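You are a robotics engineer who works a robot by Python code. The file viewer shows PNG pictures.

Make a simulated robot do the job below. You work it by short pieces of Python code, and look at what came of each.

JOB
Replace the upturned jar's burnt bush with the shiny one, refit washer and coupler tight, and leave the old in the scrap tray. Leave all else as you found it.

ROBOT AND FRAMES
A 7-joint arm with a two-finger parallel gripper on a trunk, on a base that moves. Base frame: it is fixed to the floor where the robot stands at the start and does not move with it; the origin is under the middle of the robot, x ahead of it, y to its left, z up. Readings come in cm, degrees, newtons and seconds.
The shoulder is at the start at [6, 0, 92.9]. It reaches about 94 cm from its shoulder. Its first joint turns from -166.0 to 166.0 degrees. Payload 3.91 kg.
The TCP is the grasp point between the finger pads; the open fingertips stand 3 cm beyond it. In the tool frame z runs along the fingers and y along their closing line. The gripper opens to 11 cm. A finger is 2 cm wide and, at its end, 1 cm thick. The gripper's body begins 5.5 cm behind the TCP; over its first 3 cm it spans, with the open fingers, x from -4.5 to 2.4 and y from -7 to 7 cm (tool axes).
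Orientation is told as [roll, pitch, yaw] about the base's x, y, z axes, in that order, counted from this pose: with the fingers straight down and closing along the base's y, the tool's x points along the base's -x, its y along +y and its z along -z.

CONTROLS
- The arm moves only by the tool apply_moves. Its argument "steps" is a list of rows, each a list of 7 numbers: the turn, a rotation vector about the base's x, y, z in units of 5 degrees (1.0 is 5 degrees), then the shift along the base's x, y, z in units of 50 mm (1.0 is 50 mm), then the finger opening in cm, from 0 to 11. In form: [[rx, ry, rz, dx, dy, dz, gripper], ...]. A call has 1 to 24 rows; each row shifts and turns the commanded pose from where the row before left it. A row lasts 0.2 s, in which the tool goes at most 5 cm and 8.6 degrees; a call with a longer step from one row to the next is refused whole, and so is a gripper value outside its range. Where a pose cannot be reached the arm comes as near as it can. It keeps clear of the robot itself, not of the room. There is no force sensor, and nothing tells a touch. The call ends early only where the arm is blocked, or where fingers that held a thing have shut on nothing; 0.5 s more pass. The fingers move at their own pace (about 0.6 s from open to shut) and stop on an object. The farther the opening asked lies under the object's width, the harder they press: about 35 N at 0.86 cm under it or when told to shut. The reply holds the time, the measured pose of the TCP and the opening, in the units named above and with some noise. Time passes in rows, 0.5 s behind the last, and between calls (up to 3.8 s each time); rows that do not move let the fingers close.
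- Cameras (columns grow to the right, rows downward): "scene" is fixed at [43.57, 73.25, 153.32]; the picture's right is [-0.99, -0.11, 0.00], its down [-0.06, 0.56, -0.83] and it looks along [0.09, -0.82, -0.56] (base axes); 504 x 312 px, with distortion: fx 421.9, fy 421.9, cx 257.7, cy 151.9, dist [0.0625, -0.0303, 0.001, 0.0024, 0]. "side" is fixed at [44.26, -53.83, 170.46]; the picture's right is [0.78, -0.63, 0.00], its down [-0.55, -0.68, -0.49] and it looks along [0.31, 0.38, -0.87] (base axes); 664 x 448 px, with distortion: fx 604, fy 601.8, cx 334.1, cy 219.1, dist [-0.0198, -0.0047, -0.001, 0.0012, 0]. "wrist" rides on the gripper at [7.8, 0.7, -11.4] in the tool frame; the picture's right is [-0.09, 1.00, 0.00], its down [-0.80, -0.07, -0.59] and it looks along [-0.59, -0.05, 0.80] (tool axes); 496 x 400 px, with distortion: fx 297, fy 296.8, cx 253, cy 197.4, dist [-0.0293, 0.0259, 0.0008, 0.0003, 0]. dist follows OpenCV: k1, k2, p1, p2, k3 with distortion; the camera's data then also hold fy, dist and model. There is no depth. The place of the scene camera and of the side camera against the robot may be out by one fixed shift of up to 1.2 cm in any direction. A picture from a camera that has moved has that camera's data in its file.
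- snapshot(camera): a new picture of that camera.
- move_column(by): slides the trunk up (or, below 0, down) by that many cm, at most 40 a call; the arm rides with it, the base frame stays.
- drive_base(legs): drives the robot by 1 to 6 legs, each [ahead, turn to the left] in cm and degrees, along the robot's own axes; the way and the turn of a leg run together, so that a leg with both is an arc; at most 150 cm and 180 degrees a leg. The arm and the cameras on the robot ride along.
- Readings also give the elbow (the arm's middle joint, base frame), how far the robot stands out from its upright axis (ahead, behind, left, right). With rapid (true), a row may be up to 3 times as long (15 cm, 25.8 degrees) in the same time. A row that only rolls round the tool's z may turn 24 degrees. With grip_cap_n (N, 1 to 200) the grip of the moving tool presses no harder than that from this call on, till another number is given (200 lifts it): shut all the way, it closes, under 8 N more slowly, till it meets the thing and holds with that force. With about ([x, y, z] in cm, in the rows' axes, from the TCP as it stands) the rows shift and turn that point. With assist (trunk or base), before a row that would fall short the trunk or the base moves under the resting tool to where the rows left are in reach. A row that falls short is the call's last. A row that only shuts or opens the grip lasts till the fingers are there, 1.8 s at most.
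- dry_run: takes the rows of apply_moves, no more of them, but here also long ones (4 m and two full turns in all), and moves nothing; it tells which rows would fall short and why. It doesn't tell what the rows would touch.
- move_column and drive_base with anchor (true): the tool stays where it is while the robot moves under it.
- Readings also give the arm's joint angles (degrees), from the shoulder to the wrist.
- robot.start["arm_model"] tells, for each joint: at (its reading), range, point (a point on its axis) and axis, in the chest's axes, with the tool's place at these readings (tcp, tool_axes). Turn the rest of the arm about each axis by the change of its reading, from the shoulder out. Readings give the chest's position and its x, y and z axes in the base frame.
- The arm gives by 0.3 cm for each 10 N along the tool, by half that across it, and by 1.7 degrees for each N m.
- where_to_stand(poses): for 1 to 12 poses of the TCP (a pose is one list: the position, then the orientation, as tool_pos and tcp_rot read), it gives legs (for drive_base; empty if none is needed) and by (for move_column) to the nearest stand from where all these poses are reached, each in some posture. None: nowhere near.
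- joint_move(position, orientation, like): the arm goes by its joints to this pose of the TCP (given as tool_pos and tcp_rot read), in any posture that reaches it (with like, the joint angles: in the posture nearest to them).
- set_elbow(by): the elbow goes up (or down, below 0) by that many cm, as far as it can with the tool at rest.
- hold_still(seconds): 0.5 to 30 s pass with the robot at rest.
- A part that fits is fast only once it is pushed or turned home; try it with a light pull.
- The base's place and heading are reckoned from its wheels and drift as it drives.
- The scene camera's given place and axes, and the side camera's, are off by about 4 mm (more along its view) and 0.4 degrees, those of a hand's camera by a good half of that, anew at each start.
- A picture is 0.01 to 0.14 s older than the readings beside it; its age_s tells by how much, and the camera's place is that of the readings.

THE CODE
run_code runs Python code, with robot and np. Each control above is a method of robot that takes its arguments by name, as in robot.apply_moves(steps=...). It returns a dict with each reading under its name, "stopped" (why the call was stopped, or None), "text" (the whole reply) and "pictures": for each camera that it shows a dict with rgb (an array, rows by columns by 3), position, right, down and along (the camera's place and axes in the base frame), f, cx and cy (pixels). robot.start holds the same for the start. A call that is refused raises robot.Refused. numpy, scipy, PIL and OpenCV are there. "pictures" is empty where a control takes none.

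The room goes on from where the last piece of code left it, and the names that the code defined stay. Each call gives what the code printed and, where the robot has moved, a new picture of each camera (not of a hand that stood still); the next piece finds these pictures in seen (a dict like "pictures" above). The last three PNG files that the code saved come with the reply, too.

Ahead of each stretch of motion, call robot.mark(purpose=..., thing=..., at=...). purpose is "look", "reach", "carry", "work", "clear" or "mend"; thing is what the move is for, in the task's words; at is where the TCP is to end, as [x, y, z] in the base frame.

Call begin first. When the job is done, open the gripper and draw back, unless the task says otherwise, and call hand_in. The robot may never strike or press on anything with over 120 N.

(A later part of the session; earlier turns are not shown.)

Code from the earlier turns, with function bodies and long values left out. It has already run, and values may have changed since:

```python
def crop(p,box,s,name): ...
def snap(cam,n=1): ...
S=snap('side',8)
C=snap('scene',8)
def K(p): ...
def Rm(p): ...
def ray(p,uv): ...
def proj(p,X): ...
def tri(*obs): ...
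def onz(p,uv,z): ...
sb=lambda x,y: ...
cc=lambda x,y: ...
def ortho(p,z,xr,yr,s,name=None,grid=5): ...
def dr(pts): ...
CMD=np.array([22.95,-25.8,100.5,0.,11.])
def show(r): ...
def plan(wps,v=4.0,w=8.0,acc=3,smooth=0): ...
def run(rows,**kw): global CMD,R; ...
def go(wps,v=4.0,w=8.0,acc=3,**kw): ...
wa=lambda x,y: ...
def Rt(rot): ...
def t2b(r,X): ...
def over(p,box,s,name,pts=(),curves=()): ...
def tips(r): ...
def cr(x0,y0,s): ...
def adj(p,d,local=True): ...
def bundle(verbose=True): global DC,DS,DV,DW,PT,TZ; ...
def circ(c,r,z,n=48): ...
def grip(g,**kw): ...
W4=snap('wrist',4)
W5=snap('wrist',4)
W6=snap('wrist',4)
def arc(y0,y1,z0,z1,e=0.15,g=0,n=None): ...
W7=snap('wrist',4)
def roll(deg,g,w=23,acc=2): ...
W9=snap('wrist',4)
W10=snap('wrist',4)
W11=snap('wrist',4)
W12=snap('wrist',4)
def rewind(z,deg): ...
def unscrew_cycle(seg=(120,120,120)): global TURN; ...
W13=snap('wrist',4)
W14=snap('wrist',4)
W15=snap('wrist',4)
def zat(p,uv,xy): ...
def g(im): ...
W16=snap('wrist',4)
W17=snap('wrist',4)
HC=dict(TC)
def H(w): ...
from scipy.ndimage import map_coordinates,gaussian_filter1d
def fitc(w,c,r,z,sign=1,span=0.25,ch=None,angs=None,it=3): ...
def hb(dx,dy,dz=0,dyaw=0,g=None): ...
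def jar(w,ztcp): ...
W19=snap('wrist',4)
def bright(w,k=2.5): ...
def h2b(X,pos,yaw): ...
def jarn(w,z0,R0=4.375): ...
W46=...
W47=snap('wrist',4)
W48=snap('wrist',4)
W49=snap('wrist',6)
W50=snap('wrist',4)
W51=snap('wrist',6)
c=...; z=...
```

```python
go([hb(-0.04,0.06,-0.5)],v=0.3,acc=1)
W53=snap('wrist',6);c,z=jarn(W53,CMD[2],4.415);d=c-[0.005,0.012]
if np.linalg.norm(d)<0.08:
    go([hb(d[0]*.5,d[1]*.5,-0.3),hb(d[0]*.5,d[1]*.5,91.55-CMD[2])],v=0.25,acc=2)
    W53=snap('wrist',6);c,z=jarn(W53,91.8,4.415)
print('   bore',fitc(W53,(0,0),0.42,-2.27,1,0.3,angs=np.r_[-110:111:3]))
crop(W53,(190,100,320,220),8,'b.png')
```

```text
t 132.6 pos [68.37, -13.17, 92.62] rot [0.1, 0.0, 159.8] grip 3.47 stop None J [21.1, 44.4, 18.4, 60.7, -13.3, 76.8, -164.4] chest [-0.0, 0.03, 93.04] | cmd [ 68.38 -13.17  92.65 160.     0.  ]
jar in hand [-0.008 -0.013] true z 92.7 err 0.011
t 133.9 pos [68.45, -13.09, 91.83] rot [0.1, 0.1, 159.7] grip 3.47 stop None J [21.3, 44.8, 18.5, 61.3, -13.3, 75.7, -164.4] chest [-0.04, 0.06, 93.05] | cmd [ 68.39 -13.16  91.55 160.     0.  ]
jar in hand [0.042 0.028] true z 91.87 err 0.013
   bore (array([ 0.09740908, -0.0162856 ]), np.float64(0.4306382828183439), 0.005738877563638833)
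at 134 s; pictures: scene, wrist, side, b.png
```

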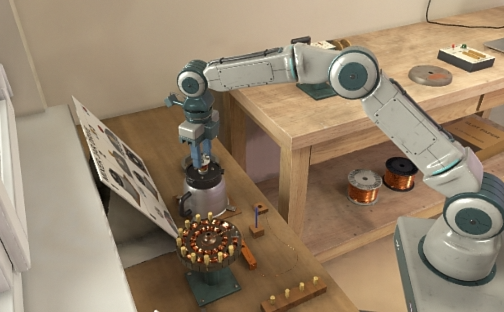

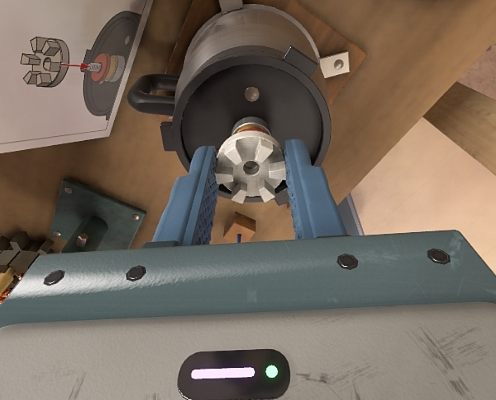

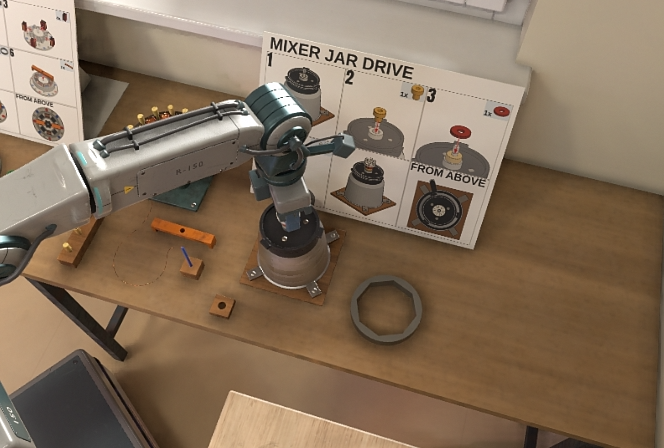

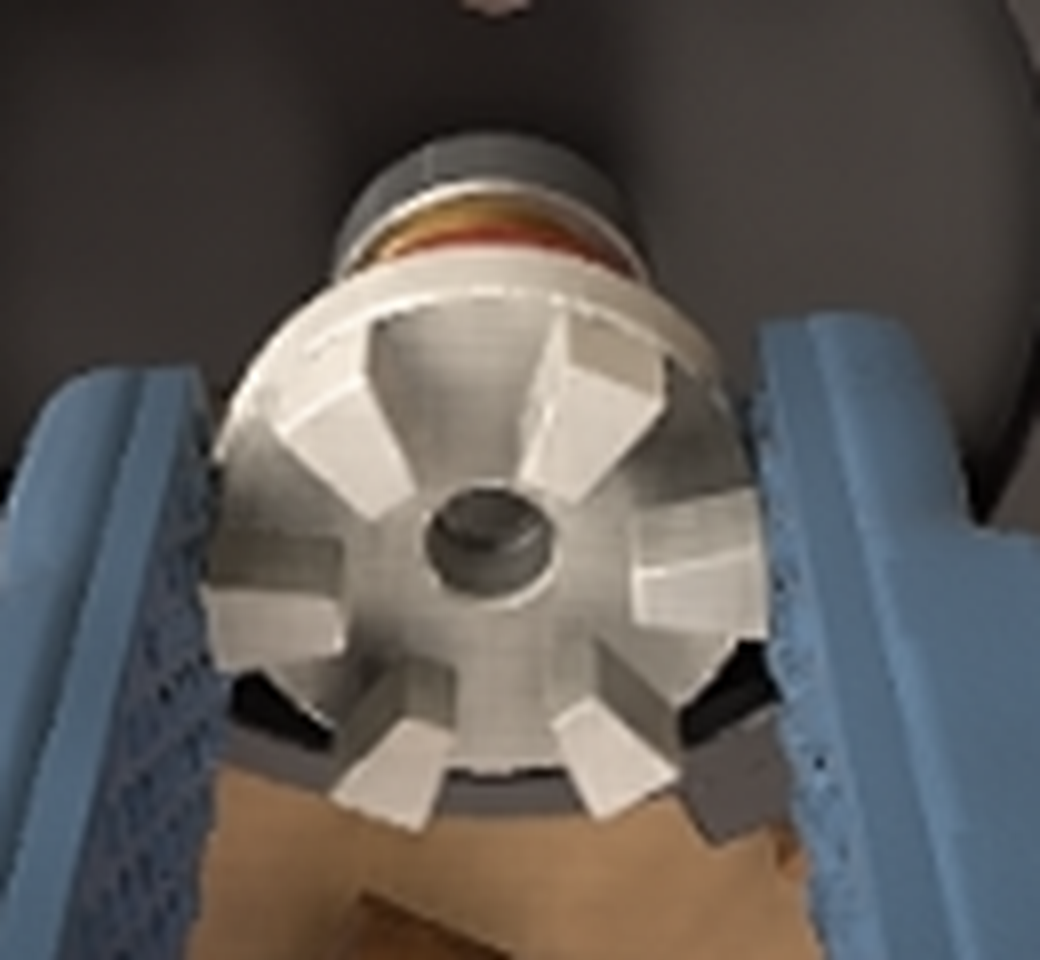

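```python
robot.mark(purpose='work',thing='coupler',at=[68.39,-13.1,91.45])
run([[0,0,-1,0,0.06/5,-0.03/5,0]]+roll(-355,0,w=16.2))
def depth(w,z0):
    c,z=jarn(w,z0,4.415);b=fitc(w,(0,0),0.42,-2.27,1,0.3,angs=np.r_[-110:111:3])[0]
    h=z-2.27+(b[0]-c[0]-0.03)/0.585;print('coupler face z',round(h,3));return h
for w,z in((W7,91.56),(W9,91.56),(W12,91.68),(W13,91.82),(W14,91.92),(W53,91.85)): depth(w,z)
W54=snap('wrist',6);print('now');depth(W54,91.7)
crop(W54,(190,100,320,220),8,'b.png')
```

```text
t 139.1 pos [68.33, -13.08, 91.76] rot [-0.1, 0.1, 160.0] grip 3.47 stop None J [-12.5, 53.0, -53.4, 61.6, 40.5, 82.3, 166.9] chest [-0.03, 0.05, 93.02] | cmd [  68.39  -13.1    91.52 -200.      0.  ]
jar in hand [-0.102  0.03 ] true z 91.56 err 0.013
coupler face z 89.241
jar in hand [0.063 0.028] true z 91.54 err 0.009
coupler face z 89.285
jar in hand [0.06 0.02] true z 91.65 err 0.012
coupler face z 89.398
jar in hand [0.119 0.024] true z 91.83 err 0.01
coupler face z 89.522
jar in hand [-0.015  0.016] true z 91.94 err 0.015
coupler face z 89.669
jar in hand [0.042 0.028] true z 91.87 err 0.013
coupler face z 89.648
now
jar in hand [0.049 0.04 ] true z 91.79 err 0.009
coupler face z 89.554
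at 139 s; pictures: scene, wrist, side, b.png
```

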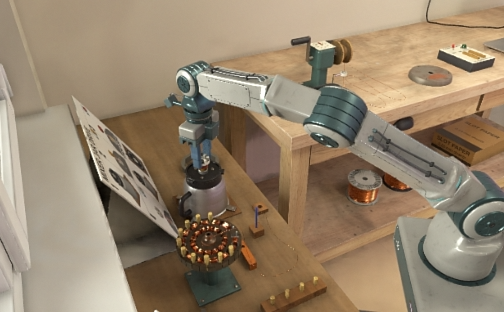

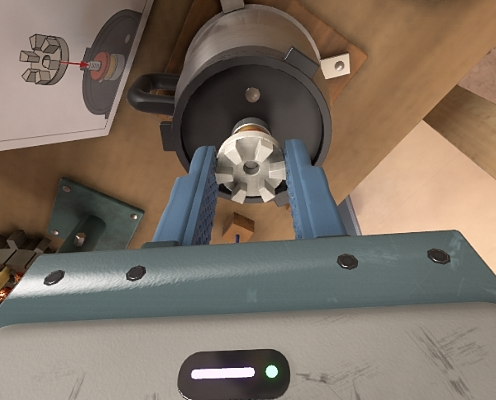

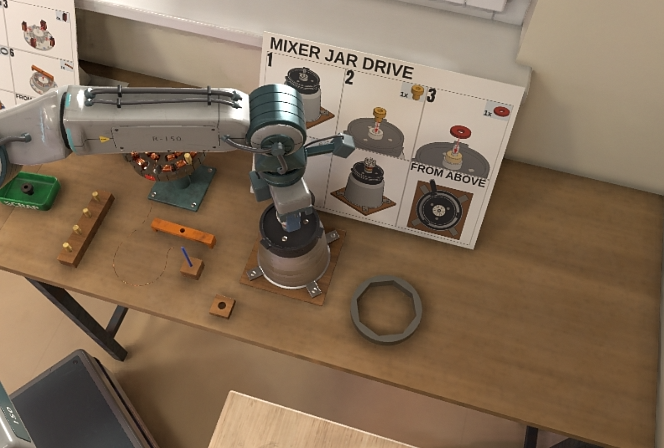

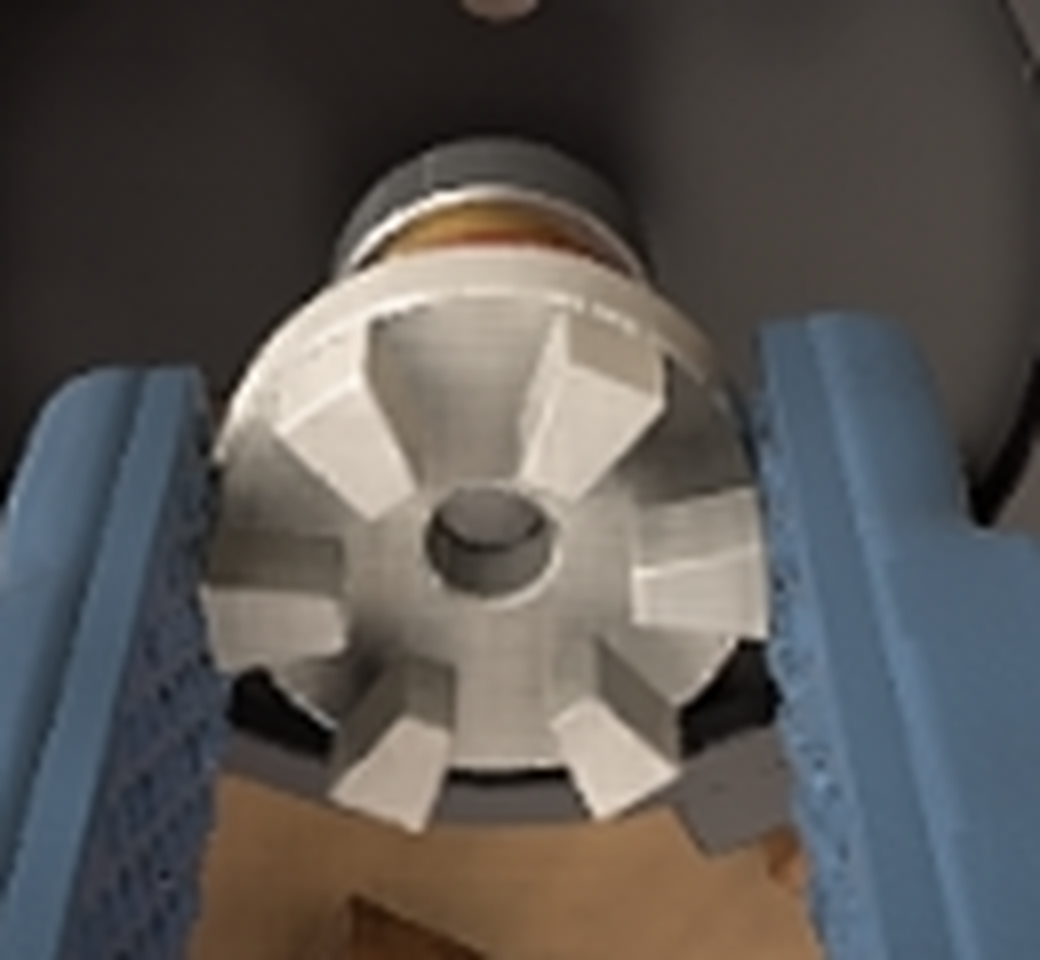

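```python
def rewind2(z,deg):
    d=(np.array([68.39,-13.09,z])-CMD[:3])/5
    return run([[0,0,0,d[0],d[1],d[2],0],[0,0,0,0,0,0,4.8]]+roll(deg,4.8)+[[0,0,0,0,0,0,4.8],[0,0,0,0,0,0,0]])
for k,z in enumerate((91.75,91.62)):
    if not rewind2(z,360): break
    if not run([[0,0,-1,0,0,-0.18/5,0]]+roll(-355,0,w=16.2)): break
    W55=snap('wrist',6);depth(W55,z-.12)
    crop(W55,(190,100,320,220),8,'ab'[k]+'.png')
```

```text
t 144.4 pos [68.3, -13.06, 91.74] rot [0.0, -0.2, 160.1] grip 3.47 stop None J [20.5, 44.6, 17.1, 61.5, -12.4, 75.6, -165.1] chest [-0.01, 0.04, 92.98] | cmd [ 68.39 -13.09  91.75 160.     0.  ]
t 149.7 pos [68.34, -13.01, 91.65] rot [0.1, 0.1, 159.4] grip 3.47 stop None J [-12.9, 53.3, -54.0, 61.9, 40.9, 82.2, 167.3] chest [-0.03, -0.04, 93.0] | cmd [  68.39  -13.09   91.57 -200.      0.  ]
jar in hand [-0.004  0.026] true z 91.6 err 0.016
coupler face z 89.378
t 154.9 pos [68.42, -13.11, 91.56] rot [0.1, -0.2, 159.8] grip 3.47 stop None J [20.3, 44.9, 16.7, 61.3, -12.1, 75.6, -165.1] chest [-0.02, -0.04, 92.97] | cmd [ 68.39 -13.09  91.62 160.     0.  ]
t 160.1 pos [68.43, -13.04, 91.45] rot [0.1, 0.2, 159.8] grip 3.47 stop None J [-12.8, 53.2, -54.0, 61.9, 40.8, 82.0, 167.1] chest [0.04, -0.05, 92.82] | cmd [  68.39  -13.09   91.44 -200.      0.  ]
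jar in hand [0.061 0.024] true z 91.53 err 0.008
coupler face z 89.304
at 160 s; pictures: scene, wrist, side, a.png, b.png
```

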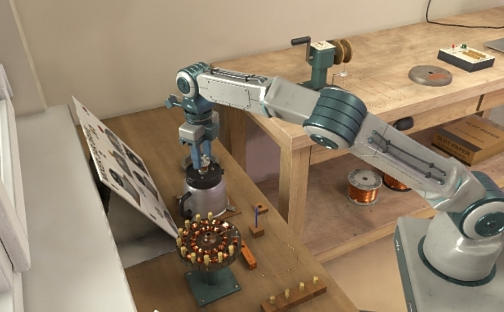

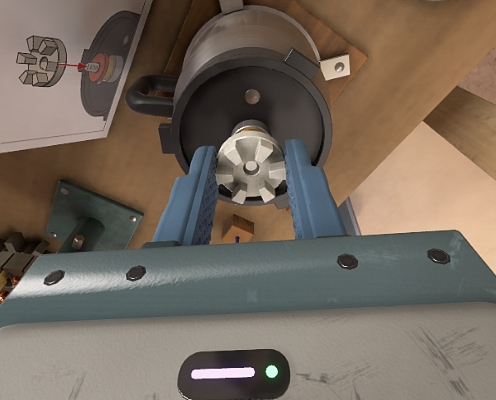

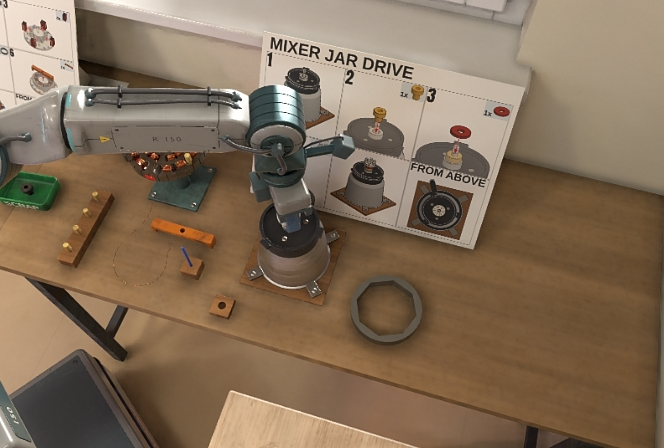

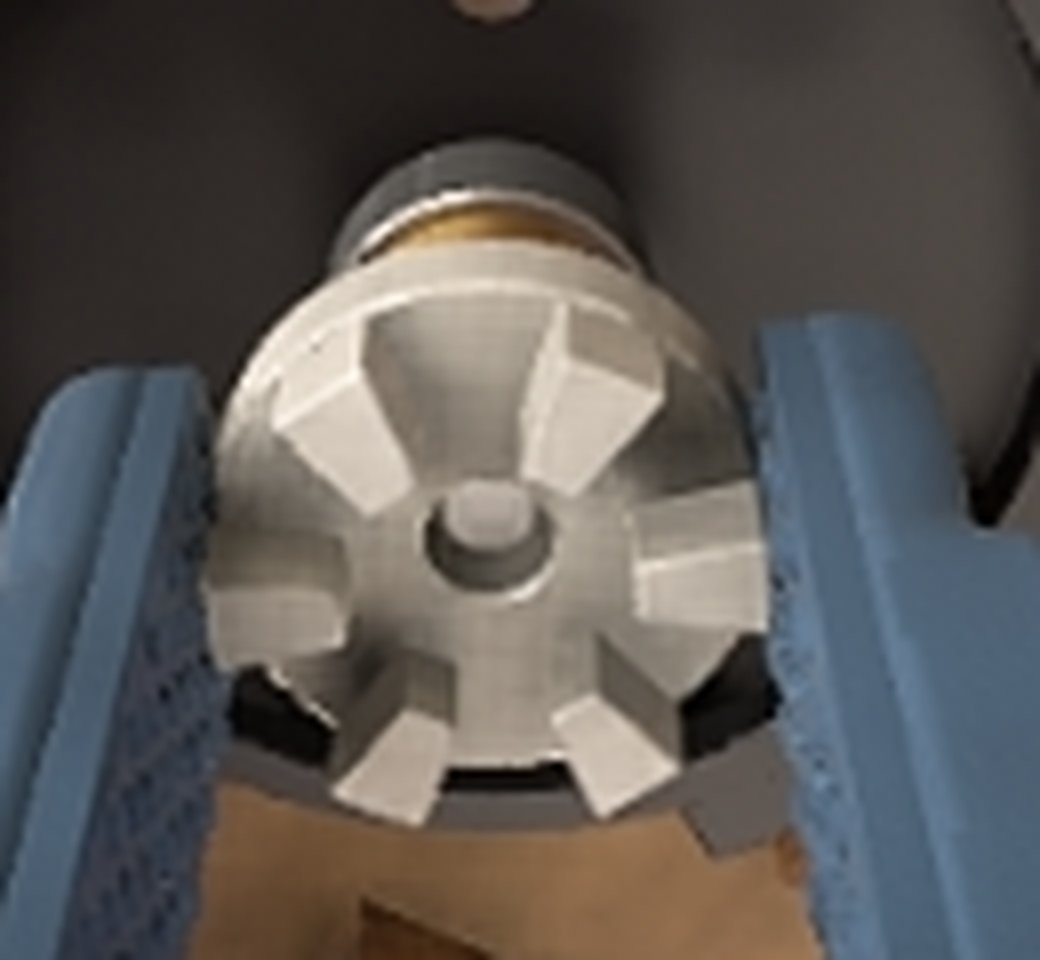

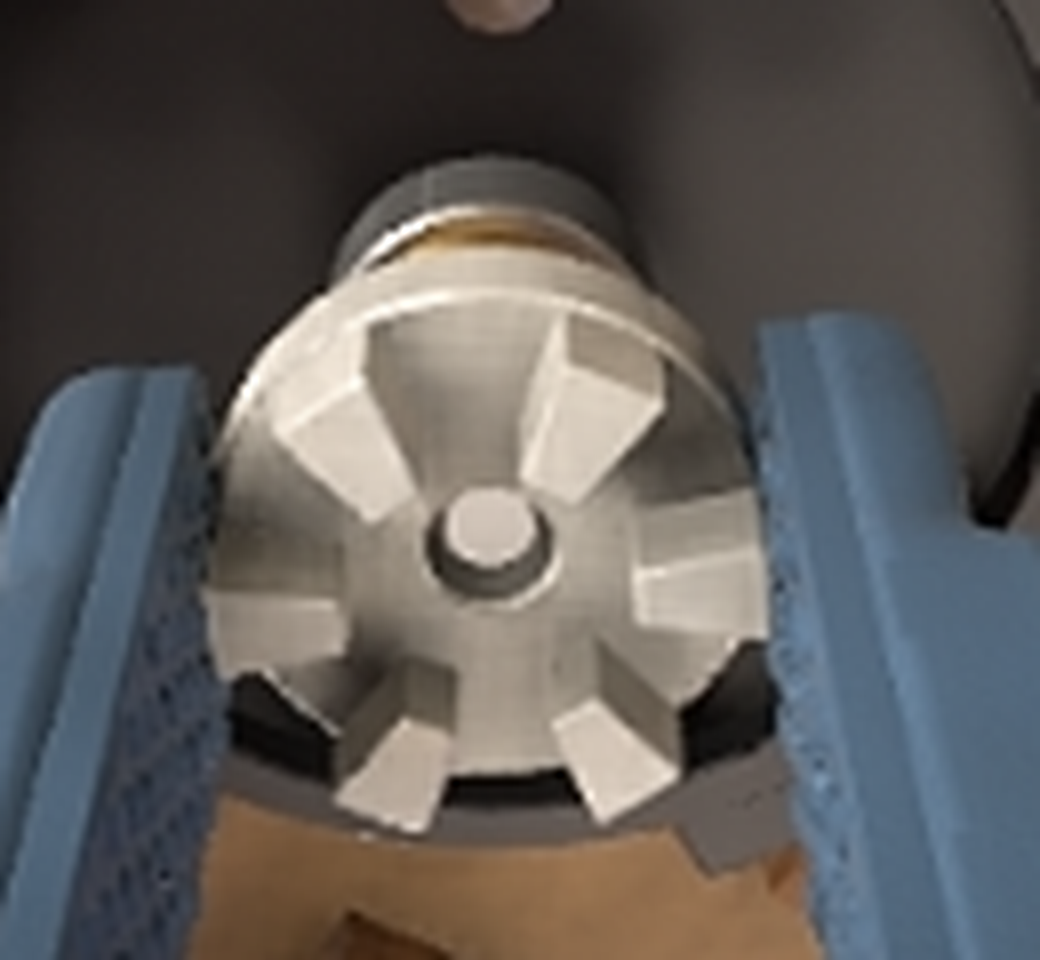

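```python
def teeth(w):
    b=fitc(w,(0,0),0.42,-2.27,1,0.3,angs=np.r_[-110:111:3])[0]
    a=np.arange(-55,55.1,0.5);im=w['rgb'].mean(2);v=0
    for r in(1.6,1.65,1.7):
        uv=proj(HC,np.stack([b[0]+r*np.cos(np.radians(a)),b[1]+r*np.sin(np.radians(a)),np.full(len(a),-1.42)],1));v=v+map_coordinates(im,[uv[:,1],uv[:,0]],order=1)
    gq=gaussian_filter1d(v,3,order=1)
    m1=(a>-38)&(a<-3);m2=(a>3)&(a<38)
    return (a[m1][gq[m1].argmin()],a[m2][gq[m2].argmax()])
for w in(W4,W5,W6,W7,W9,W10,W11,W53,W54,W55):print(teeth(w))
def lag(): return round((R['tcp_rot'][2]-CMD[3]+180)%360-180,1)
rewind2(91.48,360)
T0=np.mean(teeth(snap('wrist',3)))
run([[0,0,-1,0,0,-0.15/5,0]]+roll(-250,0,w=16.2))
for k in range(5):
    w=snap('wrist',4);t=teeth(w);print('yaw',CMD[3],'teeth',t,'slip',np.mean(t)-T0,'lag',lag())
    if abs(np.mean(t)-T0)>2.5 or lag()>1.0 or R['stopped'] or k==4: break
    run(roll(-20,0,w=7,acc=1))
crop(w,(190,100,320,220),8,'a.png')
```

```text
(np.float64(-20.5), np.float64(17.0))
(np.float64(-21.5), np.float64(16.5))
(np.float64(-20.5), np.float64(16.5))
(np.float64(-20.5), np.float64(16.5))
(np.float64(-20.0), np.float64(17.5))
(np.float64(-20.0), np.float64(17.5))
(np.float64(-19.5), np.float64(17.5))
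(np.float64(-19.5), np.float64(18.0))
(np.float64(-19.5), np.float64(18.5))
(np.float64(-18.5), np.float64(18.5))
t 165.4 pos [68.24, -13.11, 91.56] rot [0.1, 0.0, 159.9] grip 3.47 stop None J [20.4, 44.6, 16.7, 62.0, -12.2, 75.0, -165.0] chest [-0.03, 0.04, 92.91] | cmd [ 68.39 -13.09  91.48 160.     0.  ]
t 169.4 pos [68.29, -13.07, 91.34] rot [0.3, 0.1, -95.2] grip 3.47 stop None J [-4.9, 47.4, -34.0, 62.2, 25.2, 76.9, 69.6] chest [-0.03, 0.04, 92.89] | cmd [ 68.39 -13.09  91.33 -95.     0.  ]
yaw -95.0 teeth (np.float64(-18.0), np.float64(18.5)) slip 0.75 lag -0.2
t 170.3 pos [68.29, -13.07, 91.33] rot [0.2, 0.1, -115.1] grip 3.47 stop None J [-7.1, 48.6, -39.1, 62.2, 29.0, 77.9, 87.5] chest [-0.02, 0.04, 92.91] | cmd [  68.39  -13.09   91.33 -115.      0.  ]
yaw -115.0 teeth (np.float64(-18.5), np.float64(18.0)) slip 0.25 lag -0.1
t 171.2 pos [68.29, -13.06, 91.32] rot [0.1, 0.1, -135.1] grip 3.47 stop None J [-8.6, 49.5, -42.6, 62.3, 31.7, 78.6, 106.1] chest [-0.03, 0.04, 92.91] | cmd [  68.39  -13.09   91.33 -135.      0.  ]
yaw -135.0 teeth (np.float64(-18.5), np.float64(18.5)) slip 0.5 lag -0.1
t 172.1 pos [68.28, -13.05, 91.32] rot [0.1, 0.0, -155.2] grip 3.47 stop None J [-10.0, 50.5, -46.0, 62.3, 34.4, 79.4, 124.8] chest [-0.02, 0.04, 92.91] | cmd [  68.39  -13.09   91.33 -155.      0.  ]
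yaw -155.0 teeth (np.float64(-18.5), np.float64(18.5)) slip 0.5 lag -0.2
t 173.0 pos [68.28, -13.05, 91.31] rot [0.1, 0.1, -175.1] grip 3.47 stop None J [-11.3, 51.6, -49.3, 62.3, 37.1, 80.4, 143.4] chest [-0.03, 0.04, 92.91] | cmd [  68.39  -13.09   91.33 -175.      0.  ]
yaw -175.0 teeth (np.float64(-18.5), np.float64(18.0)) slip 0.25 lag -0.1
at 173 s; pictures: scene, wrist, side, a.png
```

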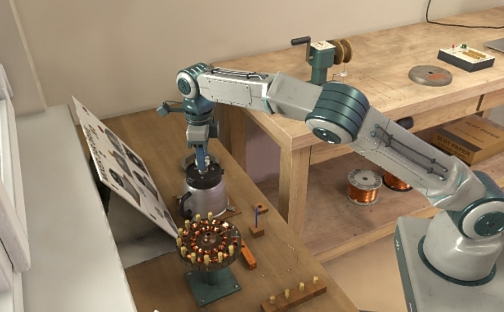

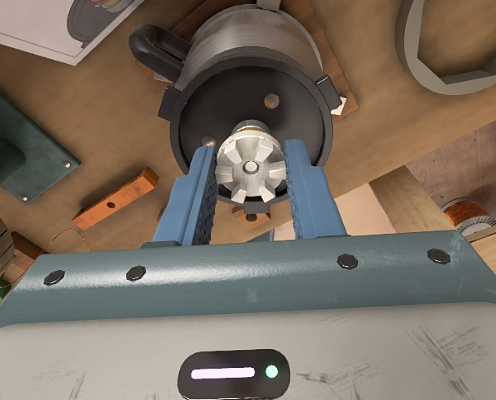

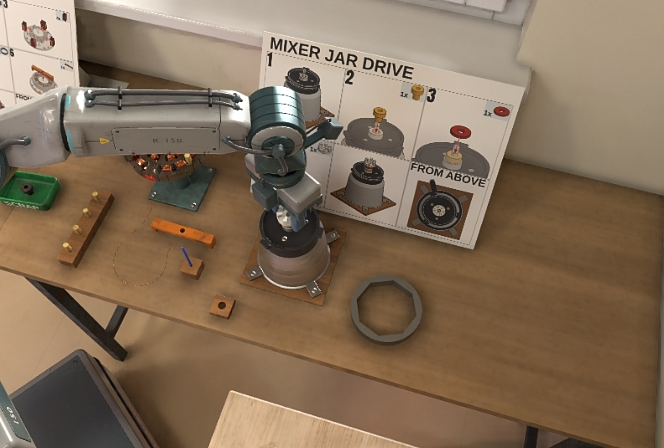

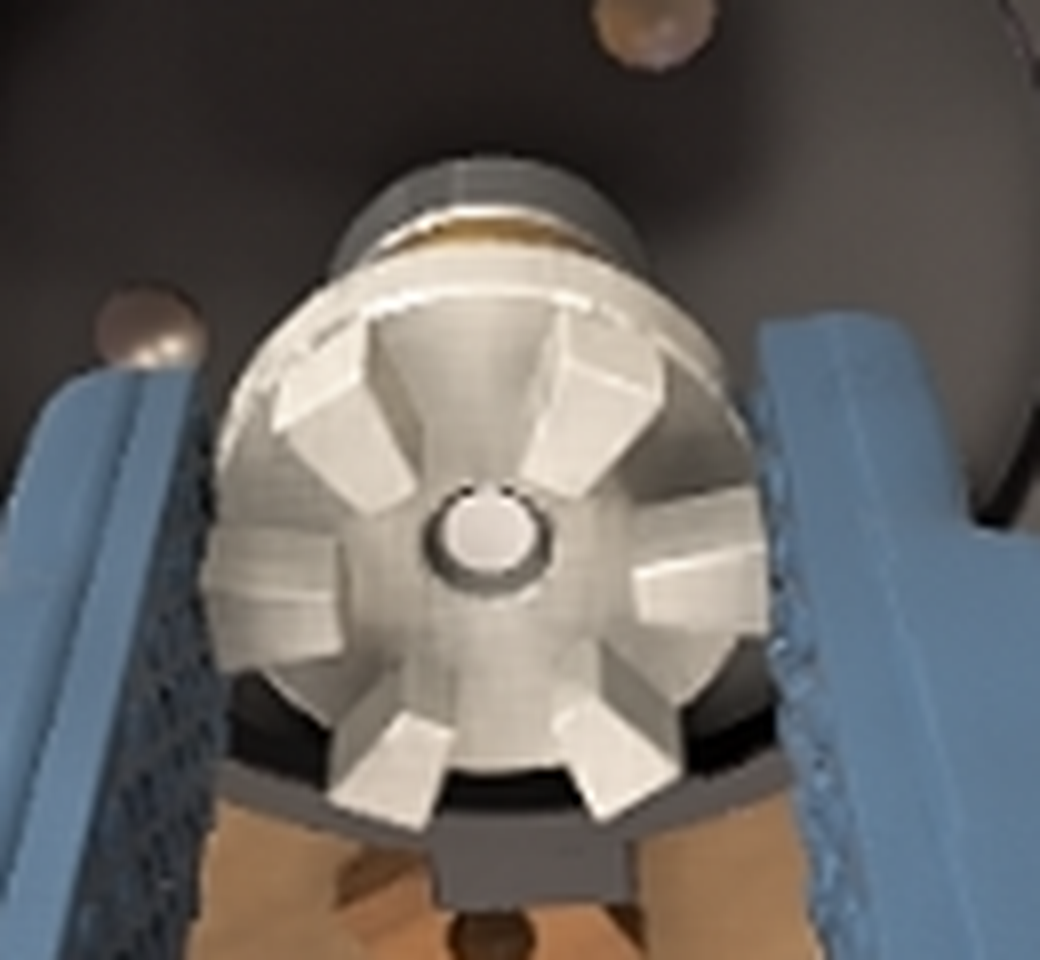

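```python
rows=roll(-31,0,w=6.3,acc=1);t=robot.dry_run(steps=rows)['text'];print(t)
if not t.startswith('every'): rows=roll(-26,0,w=6.6,acc=1)
run(rows)
w=snap('wrist',6);t=teeth(w);print('yaw',CMD[3],'teeth',t,'slip',np.mean(t)-T0,'lag',lag());depth(w,91.35);print('first:');depth(W4,91.45)
crop(w,(190,100,320,220),8,'a.png');print(R['text'])
```

```text
every row is in reach
t 174.3 pos [68.29, -13.04, 91.3] rot [0.3, 0.1, 154.3] grip 3.47 stop None J [-13.5, 53.9, -55.5, 62.2, 42.1, 82.4, 172.0] chest [-0.03, 0.04, 92.92] | cmd [  68.39  -13.09   91.33 -206.      0.  ]
yaw -206.0 teeth (np.float64(-19.0), np.float64(18.5)) slip 0.25 lag 0.3
jar in hand [-0.009  0.017] true z 91.32 err 0.012
coupler face z 89.183
first:
jar in hand [-0.102 -0.002] true z 91.49 err 0.016
coupler face z 89.194
time: 174.3
tool_pos: [68.29, -13.04, 91.3]
tcp_rot: [0.3, 0.1, 154.3]
grip_width: 3.47
joint angles: [-13.5, 53.9, -55.5, 62.2, 42.1, 82.4, 172.0]
elbow: [37.59, 4.4, 113.83]
joints allow a turn about the tool's z of: [0.0, -360.0]
trunk travel left (down, up): [-37.4, 23.6]
robot x, y, heading: [0.11, 0.39, -0.1]
stands out: [77.7, 25.0, 25.8, 25.8]
chest position: [-0.03, 0.04, 92.92]
chest axes: [[1.0, 0.0, 0.0], [0.0, 1.0, 0.0], [0.0, 0.0, 1.0]]
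at 174 s; pictures: scene, wrist, side, a.png
```

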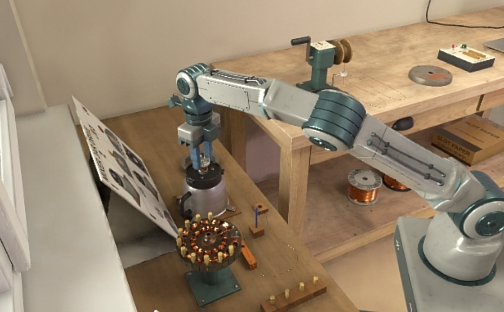

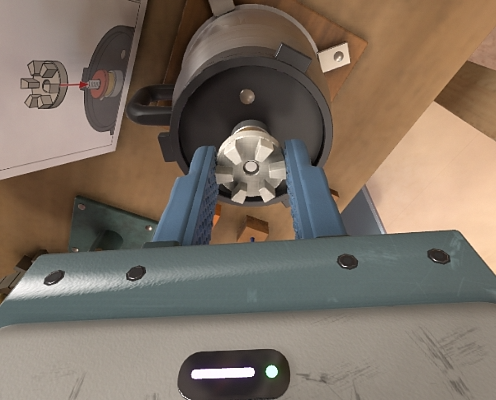

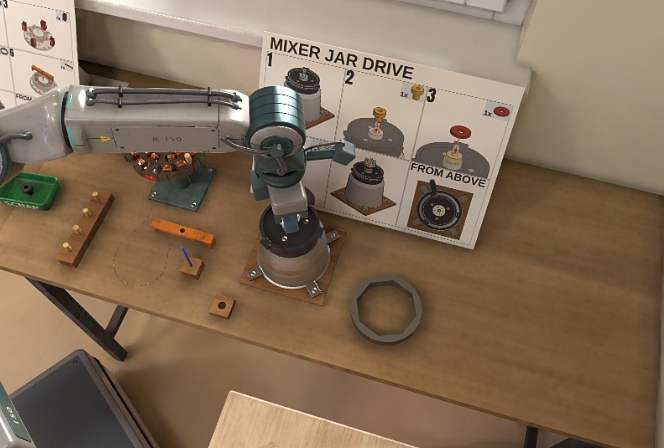

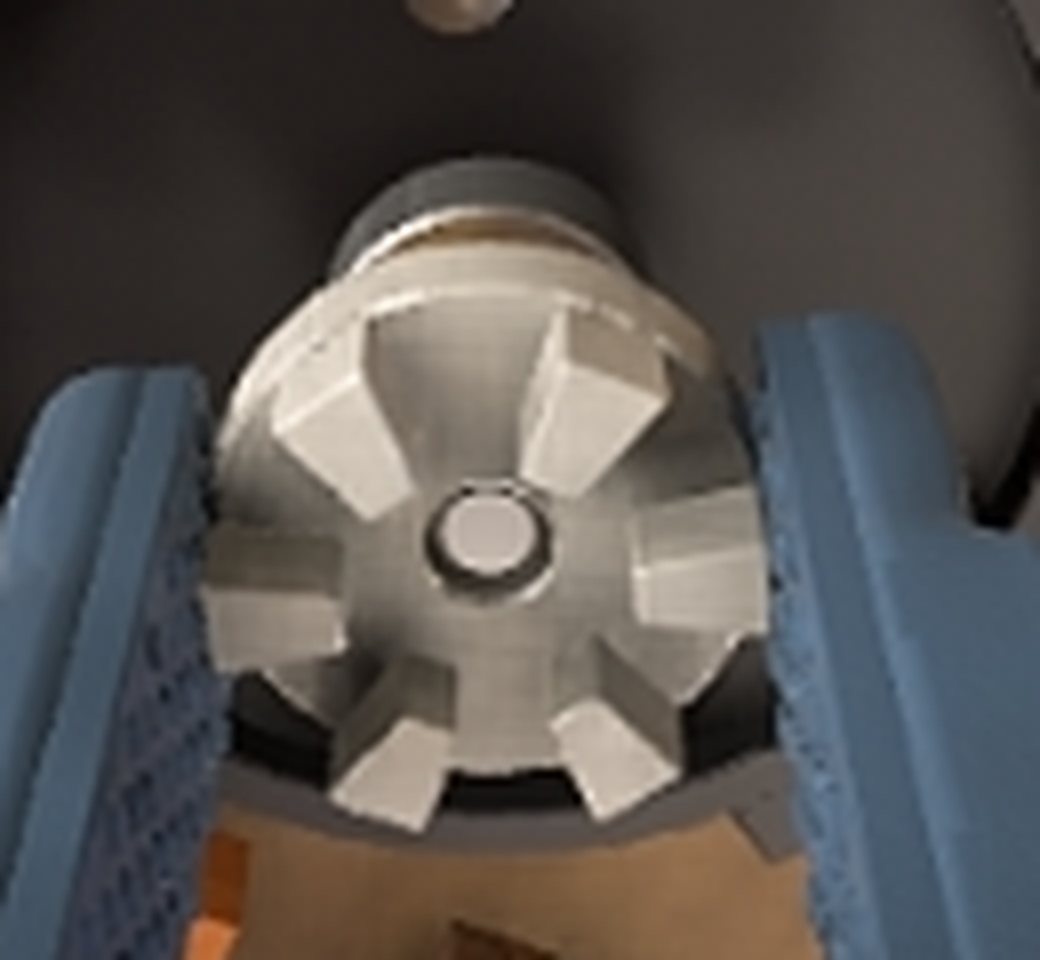

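```python
rewind2(91.4,120)
w=snap('wrist',4);T0=np.mean(teeth(w));L0=lag();print(T0,L0)
for k in range(6):
    run(roll(-5,0,w=2.5,acc=1))
    w=snap('wrist',4);t=teeth(w);print('yaw',CMD[3],'teeth',t,'slip',np.mean(t)-T0,'lag',lag())
    if abs(np.mean(t)-T0)>2.5 or lag()>1.2 or R['stopped']: break
crop(w,(190,100,320,220),8,'a.png')
```

```text
t 177.1 pos [68.3, -13.06, 91.36] rot [0.1, -0.2, -86.1] grip 3.44 stop None J [-4.5, 47.1, -32.9, 62.3, 24.1, 76.6, 61.1] chest [-0.02, 0.04, 92.9] | cmd [ 68.39 -13.09  91.4  -86.     0.  ]
0.25 -0.1
t 177.8 pos [68.3, -13.06, 91.36] rot [0.2, -0.1, -90.6] grip 3.43 stop None J [-4.8, 47.4, -33.7, 62.1, 24.7, 76.9, 65.3] chest [-0.02, 0.04, 92.9] | cmd [ 68.39 -13.09  91.4  -91.     0.  ]
yaw -91.0 teeth (np.float64(-18.0), np.float64(18.5)) slip 0.0 lag 0.4
t 178.4 pos [68.3, -13.06, 91.36] rot [0.1, -0.3, -95.4] grip 3.43 stop None J [-5.2, 47.6, -34.6, 62.1, 25.3, 77.1, 69.7] chest [-0.03, 0.04, 92.9] | cmd [ 68.39 -13.09  91.4  -96.     0.  ]
yaw -96.0 teeth (np.float64(-18.0), np.float64(18.5)) slip 0.0 lag 0.6
t 179.0 pos [68.3, -13.06, 91.36] rot [0.1, 0.0, -100.5] grip 3.43 stop None J [-5.6, 47.8, -35.5, 62.1, 26.0, 77.3, 74.4] chest [-0.03, 0.04, 92.9] | cmd [  68.39  -13.09   91.4  -101.      0.  ]
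yaw -101.0 teeth (np.float64(-19.0), np.float64(18.5)) slip -0.5 lag 0.5
t 179.6 pos [68.3, -13.06, 91.36] rot [0.0, -0.1, -105.3] grip 3.48 stop None J [-6.0, 48.0, -36.3, 62.0, 26.6, 77.6, 78.9] chest [-0.03, 0.03, 92.9] | cmd [  68.39  -13.09   91.4  -106.      0.  ]
yaw -106.0 teeth (np.float64(-18.0), np.float64(18.5)) slip 0.0 lag 0.7
t 180.3 pos [68.3, -13.06, 91.36] rot [-0.1, -0.3, -110.2] grip 3.48 stop None J [-6.4, 48.3, -37.3, 61.8, 27.3, 77.9, 83.5] chest [-0.03, 0.03, 92.9] | cmd [  68.39  -13.09   91.4  -111.      0.  ]
yaw -111.0 teeth (np.float64(-18.0), np.float64(19.0)) slip 0.25 lag 0.8
t 181.0 pos [68.31, -13.03, 91.35] rot [-0.2, -0.1, -114.9] grip 3.45 stop None J [-6.7, 48.5, -38.1, 61.8, 27.9, 78.1, 87.9] chest [-0.03, 0.04, 92.9] | cmd [  68.39  -13.09   91.4  -116.      0.  ]
yaw -116.0 teeth (np.float64(-17.0), np.float64(19.5)) slip 1.0 lag 1.1
at 181 s; pictures: scene, wrist, side, a.png
```

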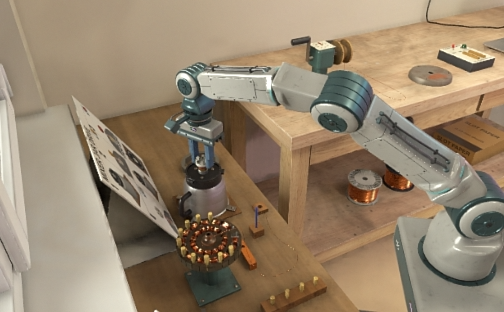

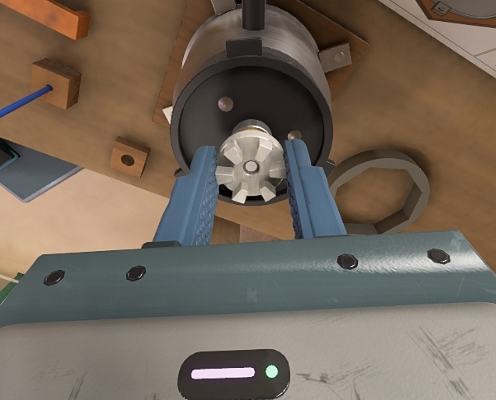

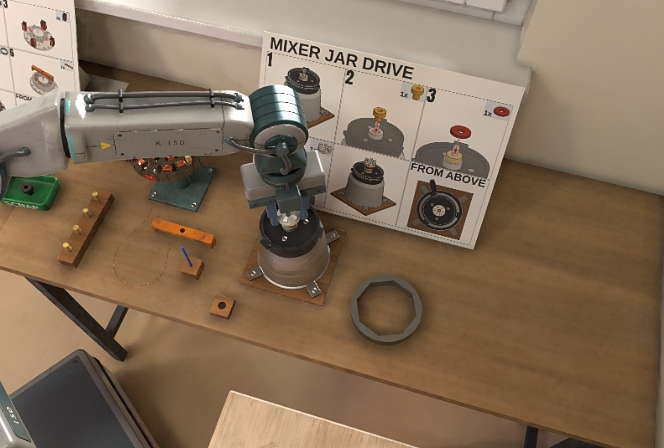

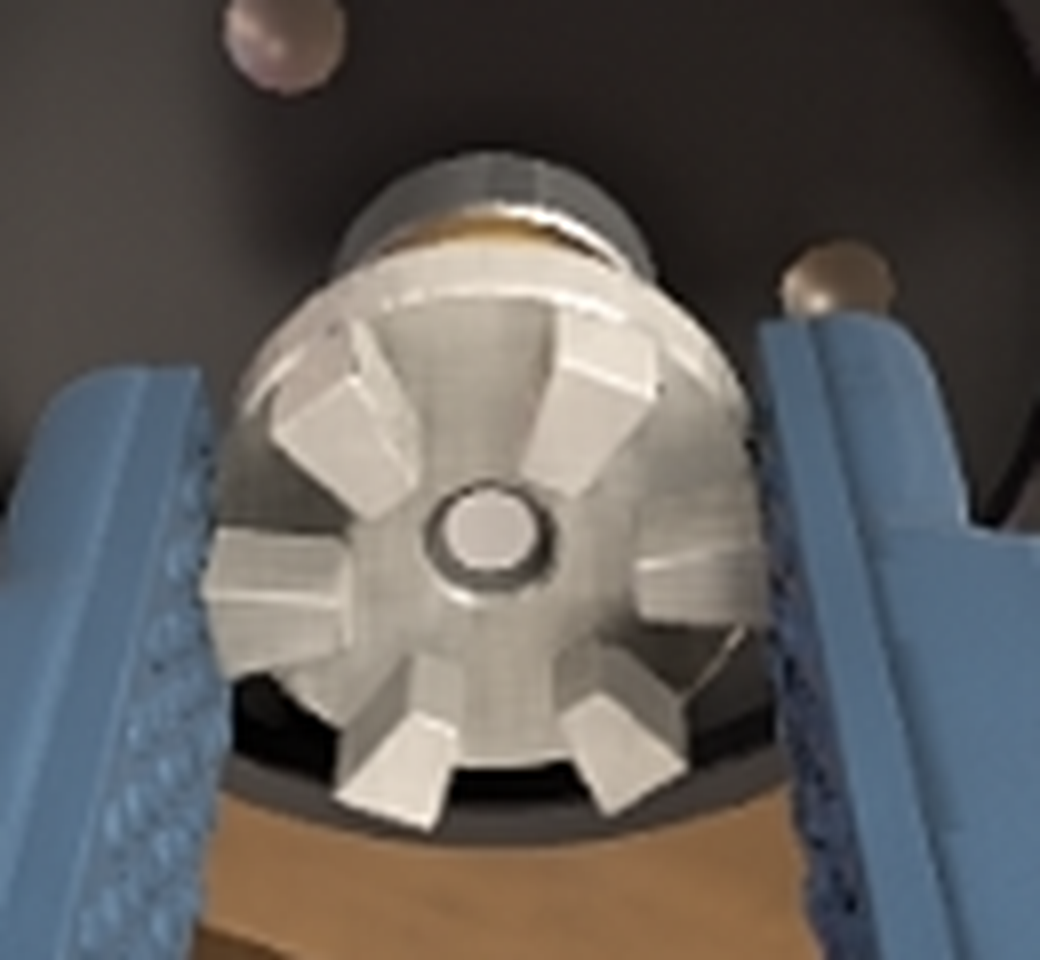

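```python
run(roll(-5,0,w=2.5,acc=1))
w=snap('wrist',4);t=teeth(w);print('yaw',CMD[3],'teeth',t,'slip',np.mean(t)-T0,'lag',lag());depth(w,91.35)
if np.mean(t)-T0>3:
    go([hb(0,0,0.25,dyaw=1.0)],v=0.15,acc=1)
    w=snap('wrist',4);t=teeth(w);print('pull: teeth',t,'lag',lag());depth(w,91.35)
crop(w,(190,100,320,220),8,'a.png')
```

```text
t 181.7 pos [68.31, -13.04, 91.35] rot [-0.1, -0.3, -120.5] grip 3.48 stop None J [-7.8, 49.3, -40.6, 61.8, 30.0, 78.6, 92.4] chest [-0.02, 0.05, 92.96] | cmd [  68.39  -13.09   91.4  -121.      0.  ]
yaw -121.0 teeth (np.float64(-12.0), np.float64(25.0)) slip 6.25 lag 0.5
jar in hand [-0.008 -0.025] true z 91.37 err 0.016
coupler face z 89.154
t 182.3 pos [68.32, -13.04, 91.36] rot [-0.1, -0.3, -120.5] grip 3.47 stop None J [-7.8, 49.2, -40.6, 61.8, 29.9, 78.7, 92.6] chest [-0.0, 0.04, 92.94] | cmd [  68.39  -13.09   91.65 -120.      0.  ]
pull: teeth (np.float64(-11.5), np.float64(25.0)) lag -0.5
jar in hand [-0.004 -0.023] true z 91.37 err 0.015
coupler face z 89.169
at 182 s; pictures: scene, wrist, side, a.png
```

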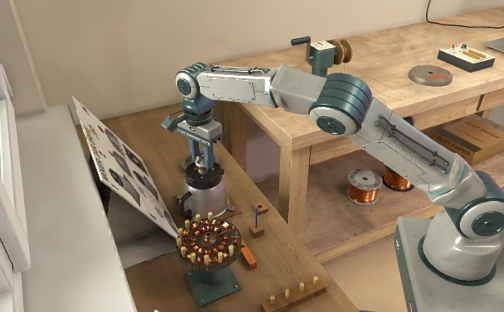

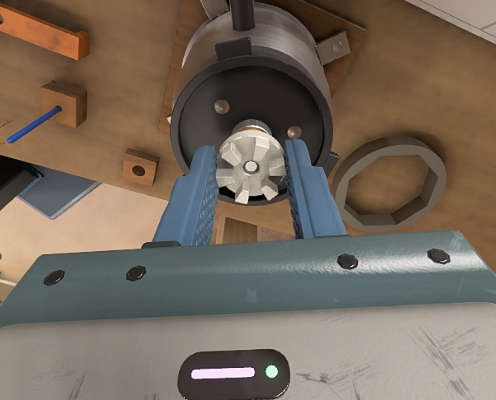

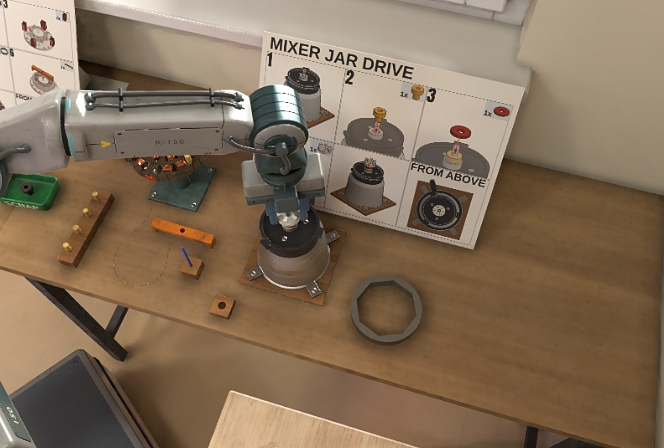

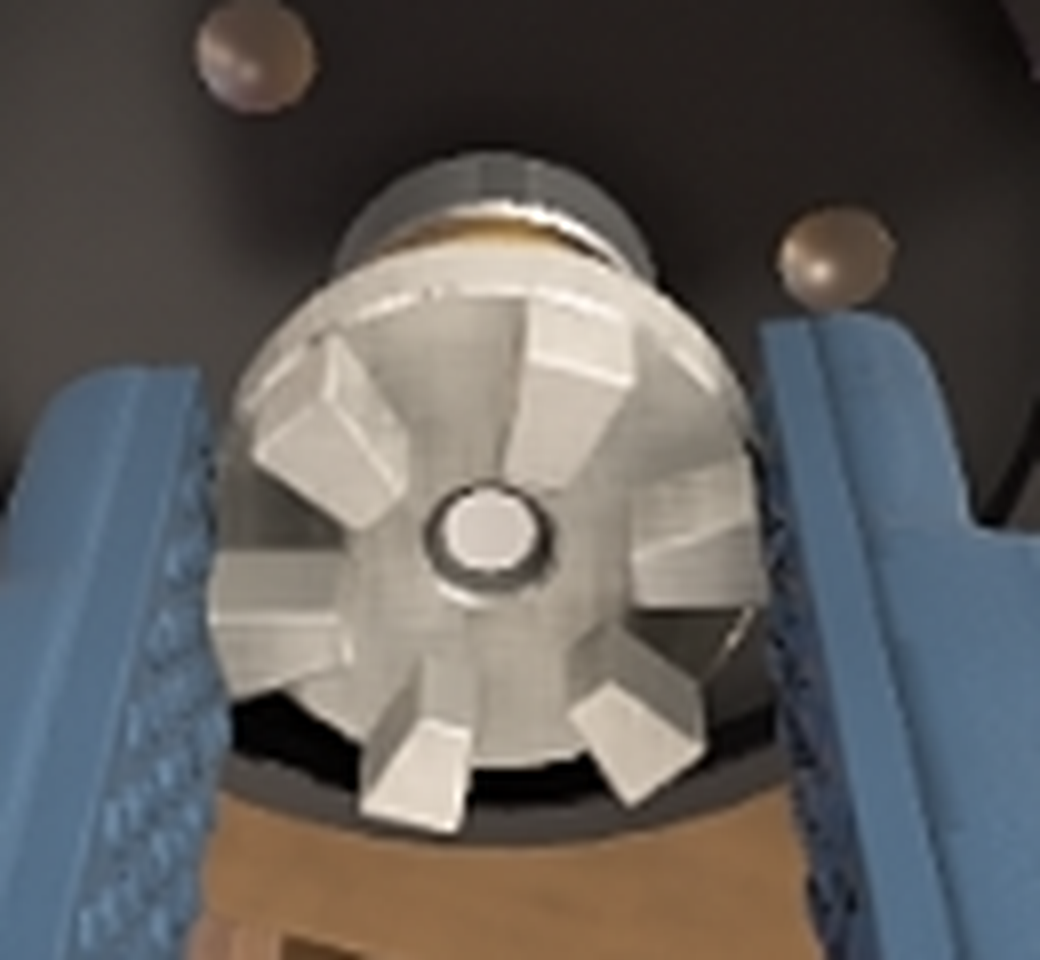

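```python
robot.mark(purpose='clear',thing='coupler',at=[56,-17,104])
run([[0,0,0,0,0,-0.1/5,5.5],[0,0,0,0,0,0,6]]+[r[:6]+[6] for r in plan([hb(0,0,4),[64,-14.5,101,-105,0],[56,-17,104,-85,0]],v=[2,3.5,3.5])])
SE=snap('side',8);CE=snap('scene',8)
a=np.hstack([S['rgb'][90:360,0:440],SE['rgb'][90:360,0:440]]);crop(a,(0,0,880,270),2,'a.png')
a=np.hstack([C['rgb'][145:195,178:230],CE['rgb'][145:195,178:230]]);crop(a,(0,0,104,50),15,'b.png')
a=np.hstack([C['rgb'][130:312,130:350],CE['rgb'][130:312,130:350]]);crop(a,(0,0,440,182),4,'c.png')
```

```text
t 184.9 pos [55.92, -17.04, 103.88] rot [0.0, -0.2, -85.2] grip 5.96 stop None J [-7.4, 25.4, -38.6, 78.5, 15.6, 81.3, 54.4] chest [-0.03, 0.03, 92.96] | cmd [ 56.  -17.  103.9 -85.    6. ]
at 185 s; pictures: scene, wrist, side, a.png, b.png, c.png
```

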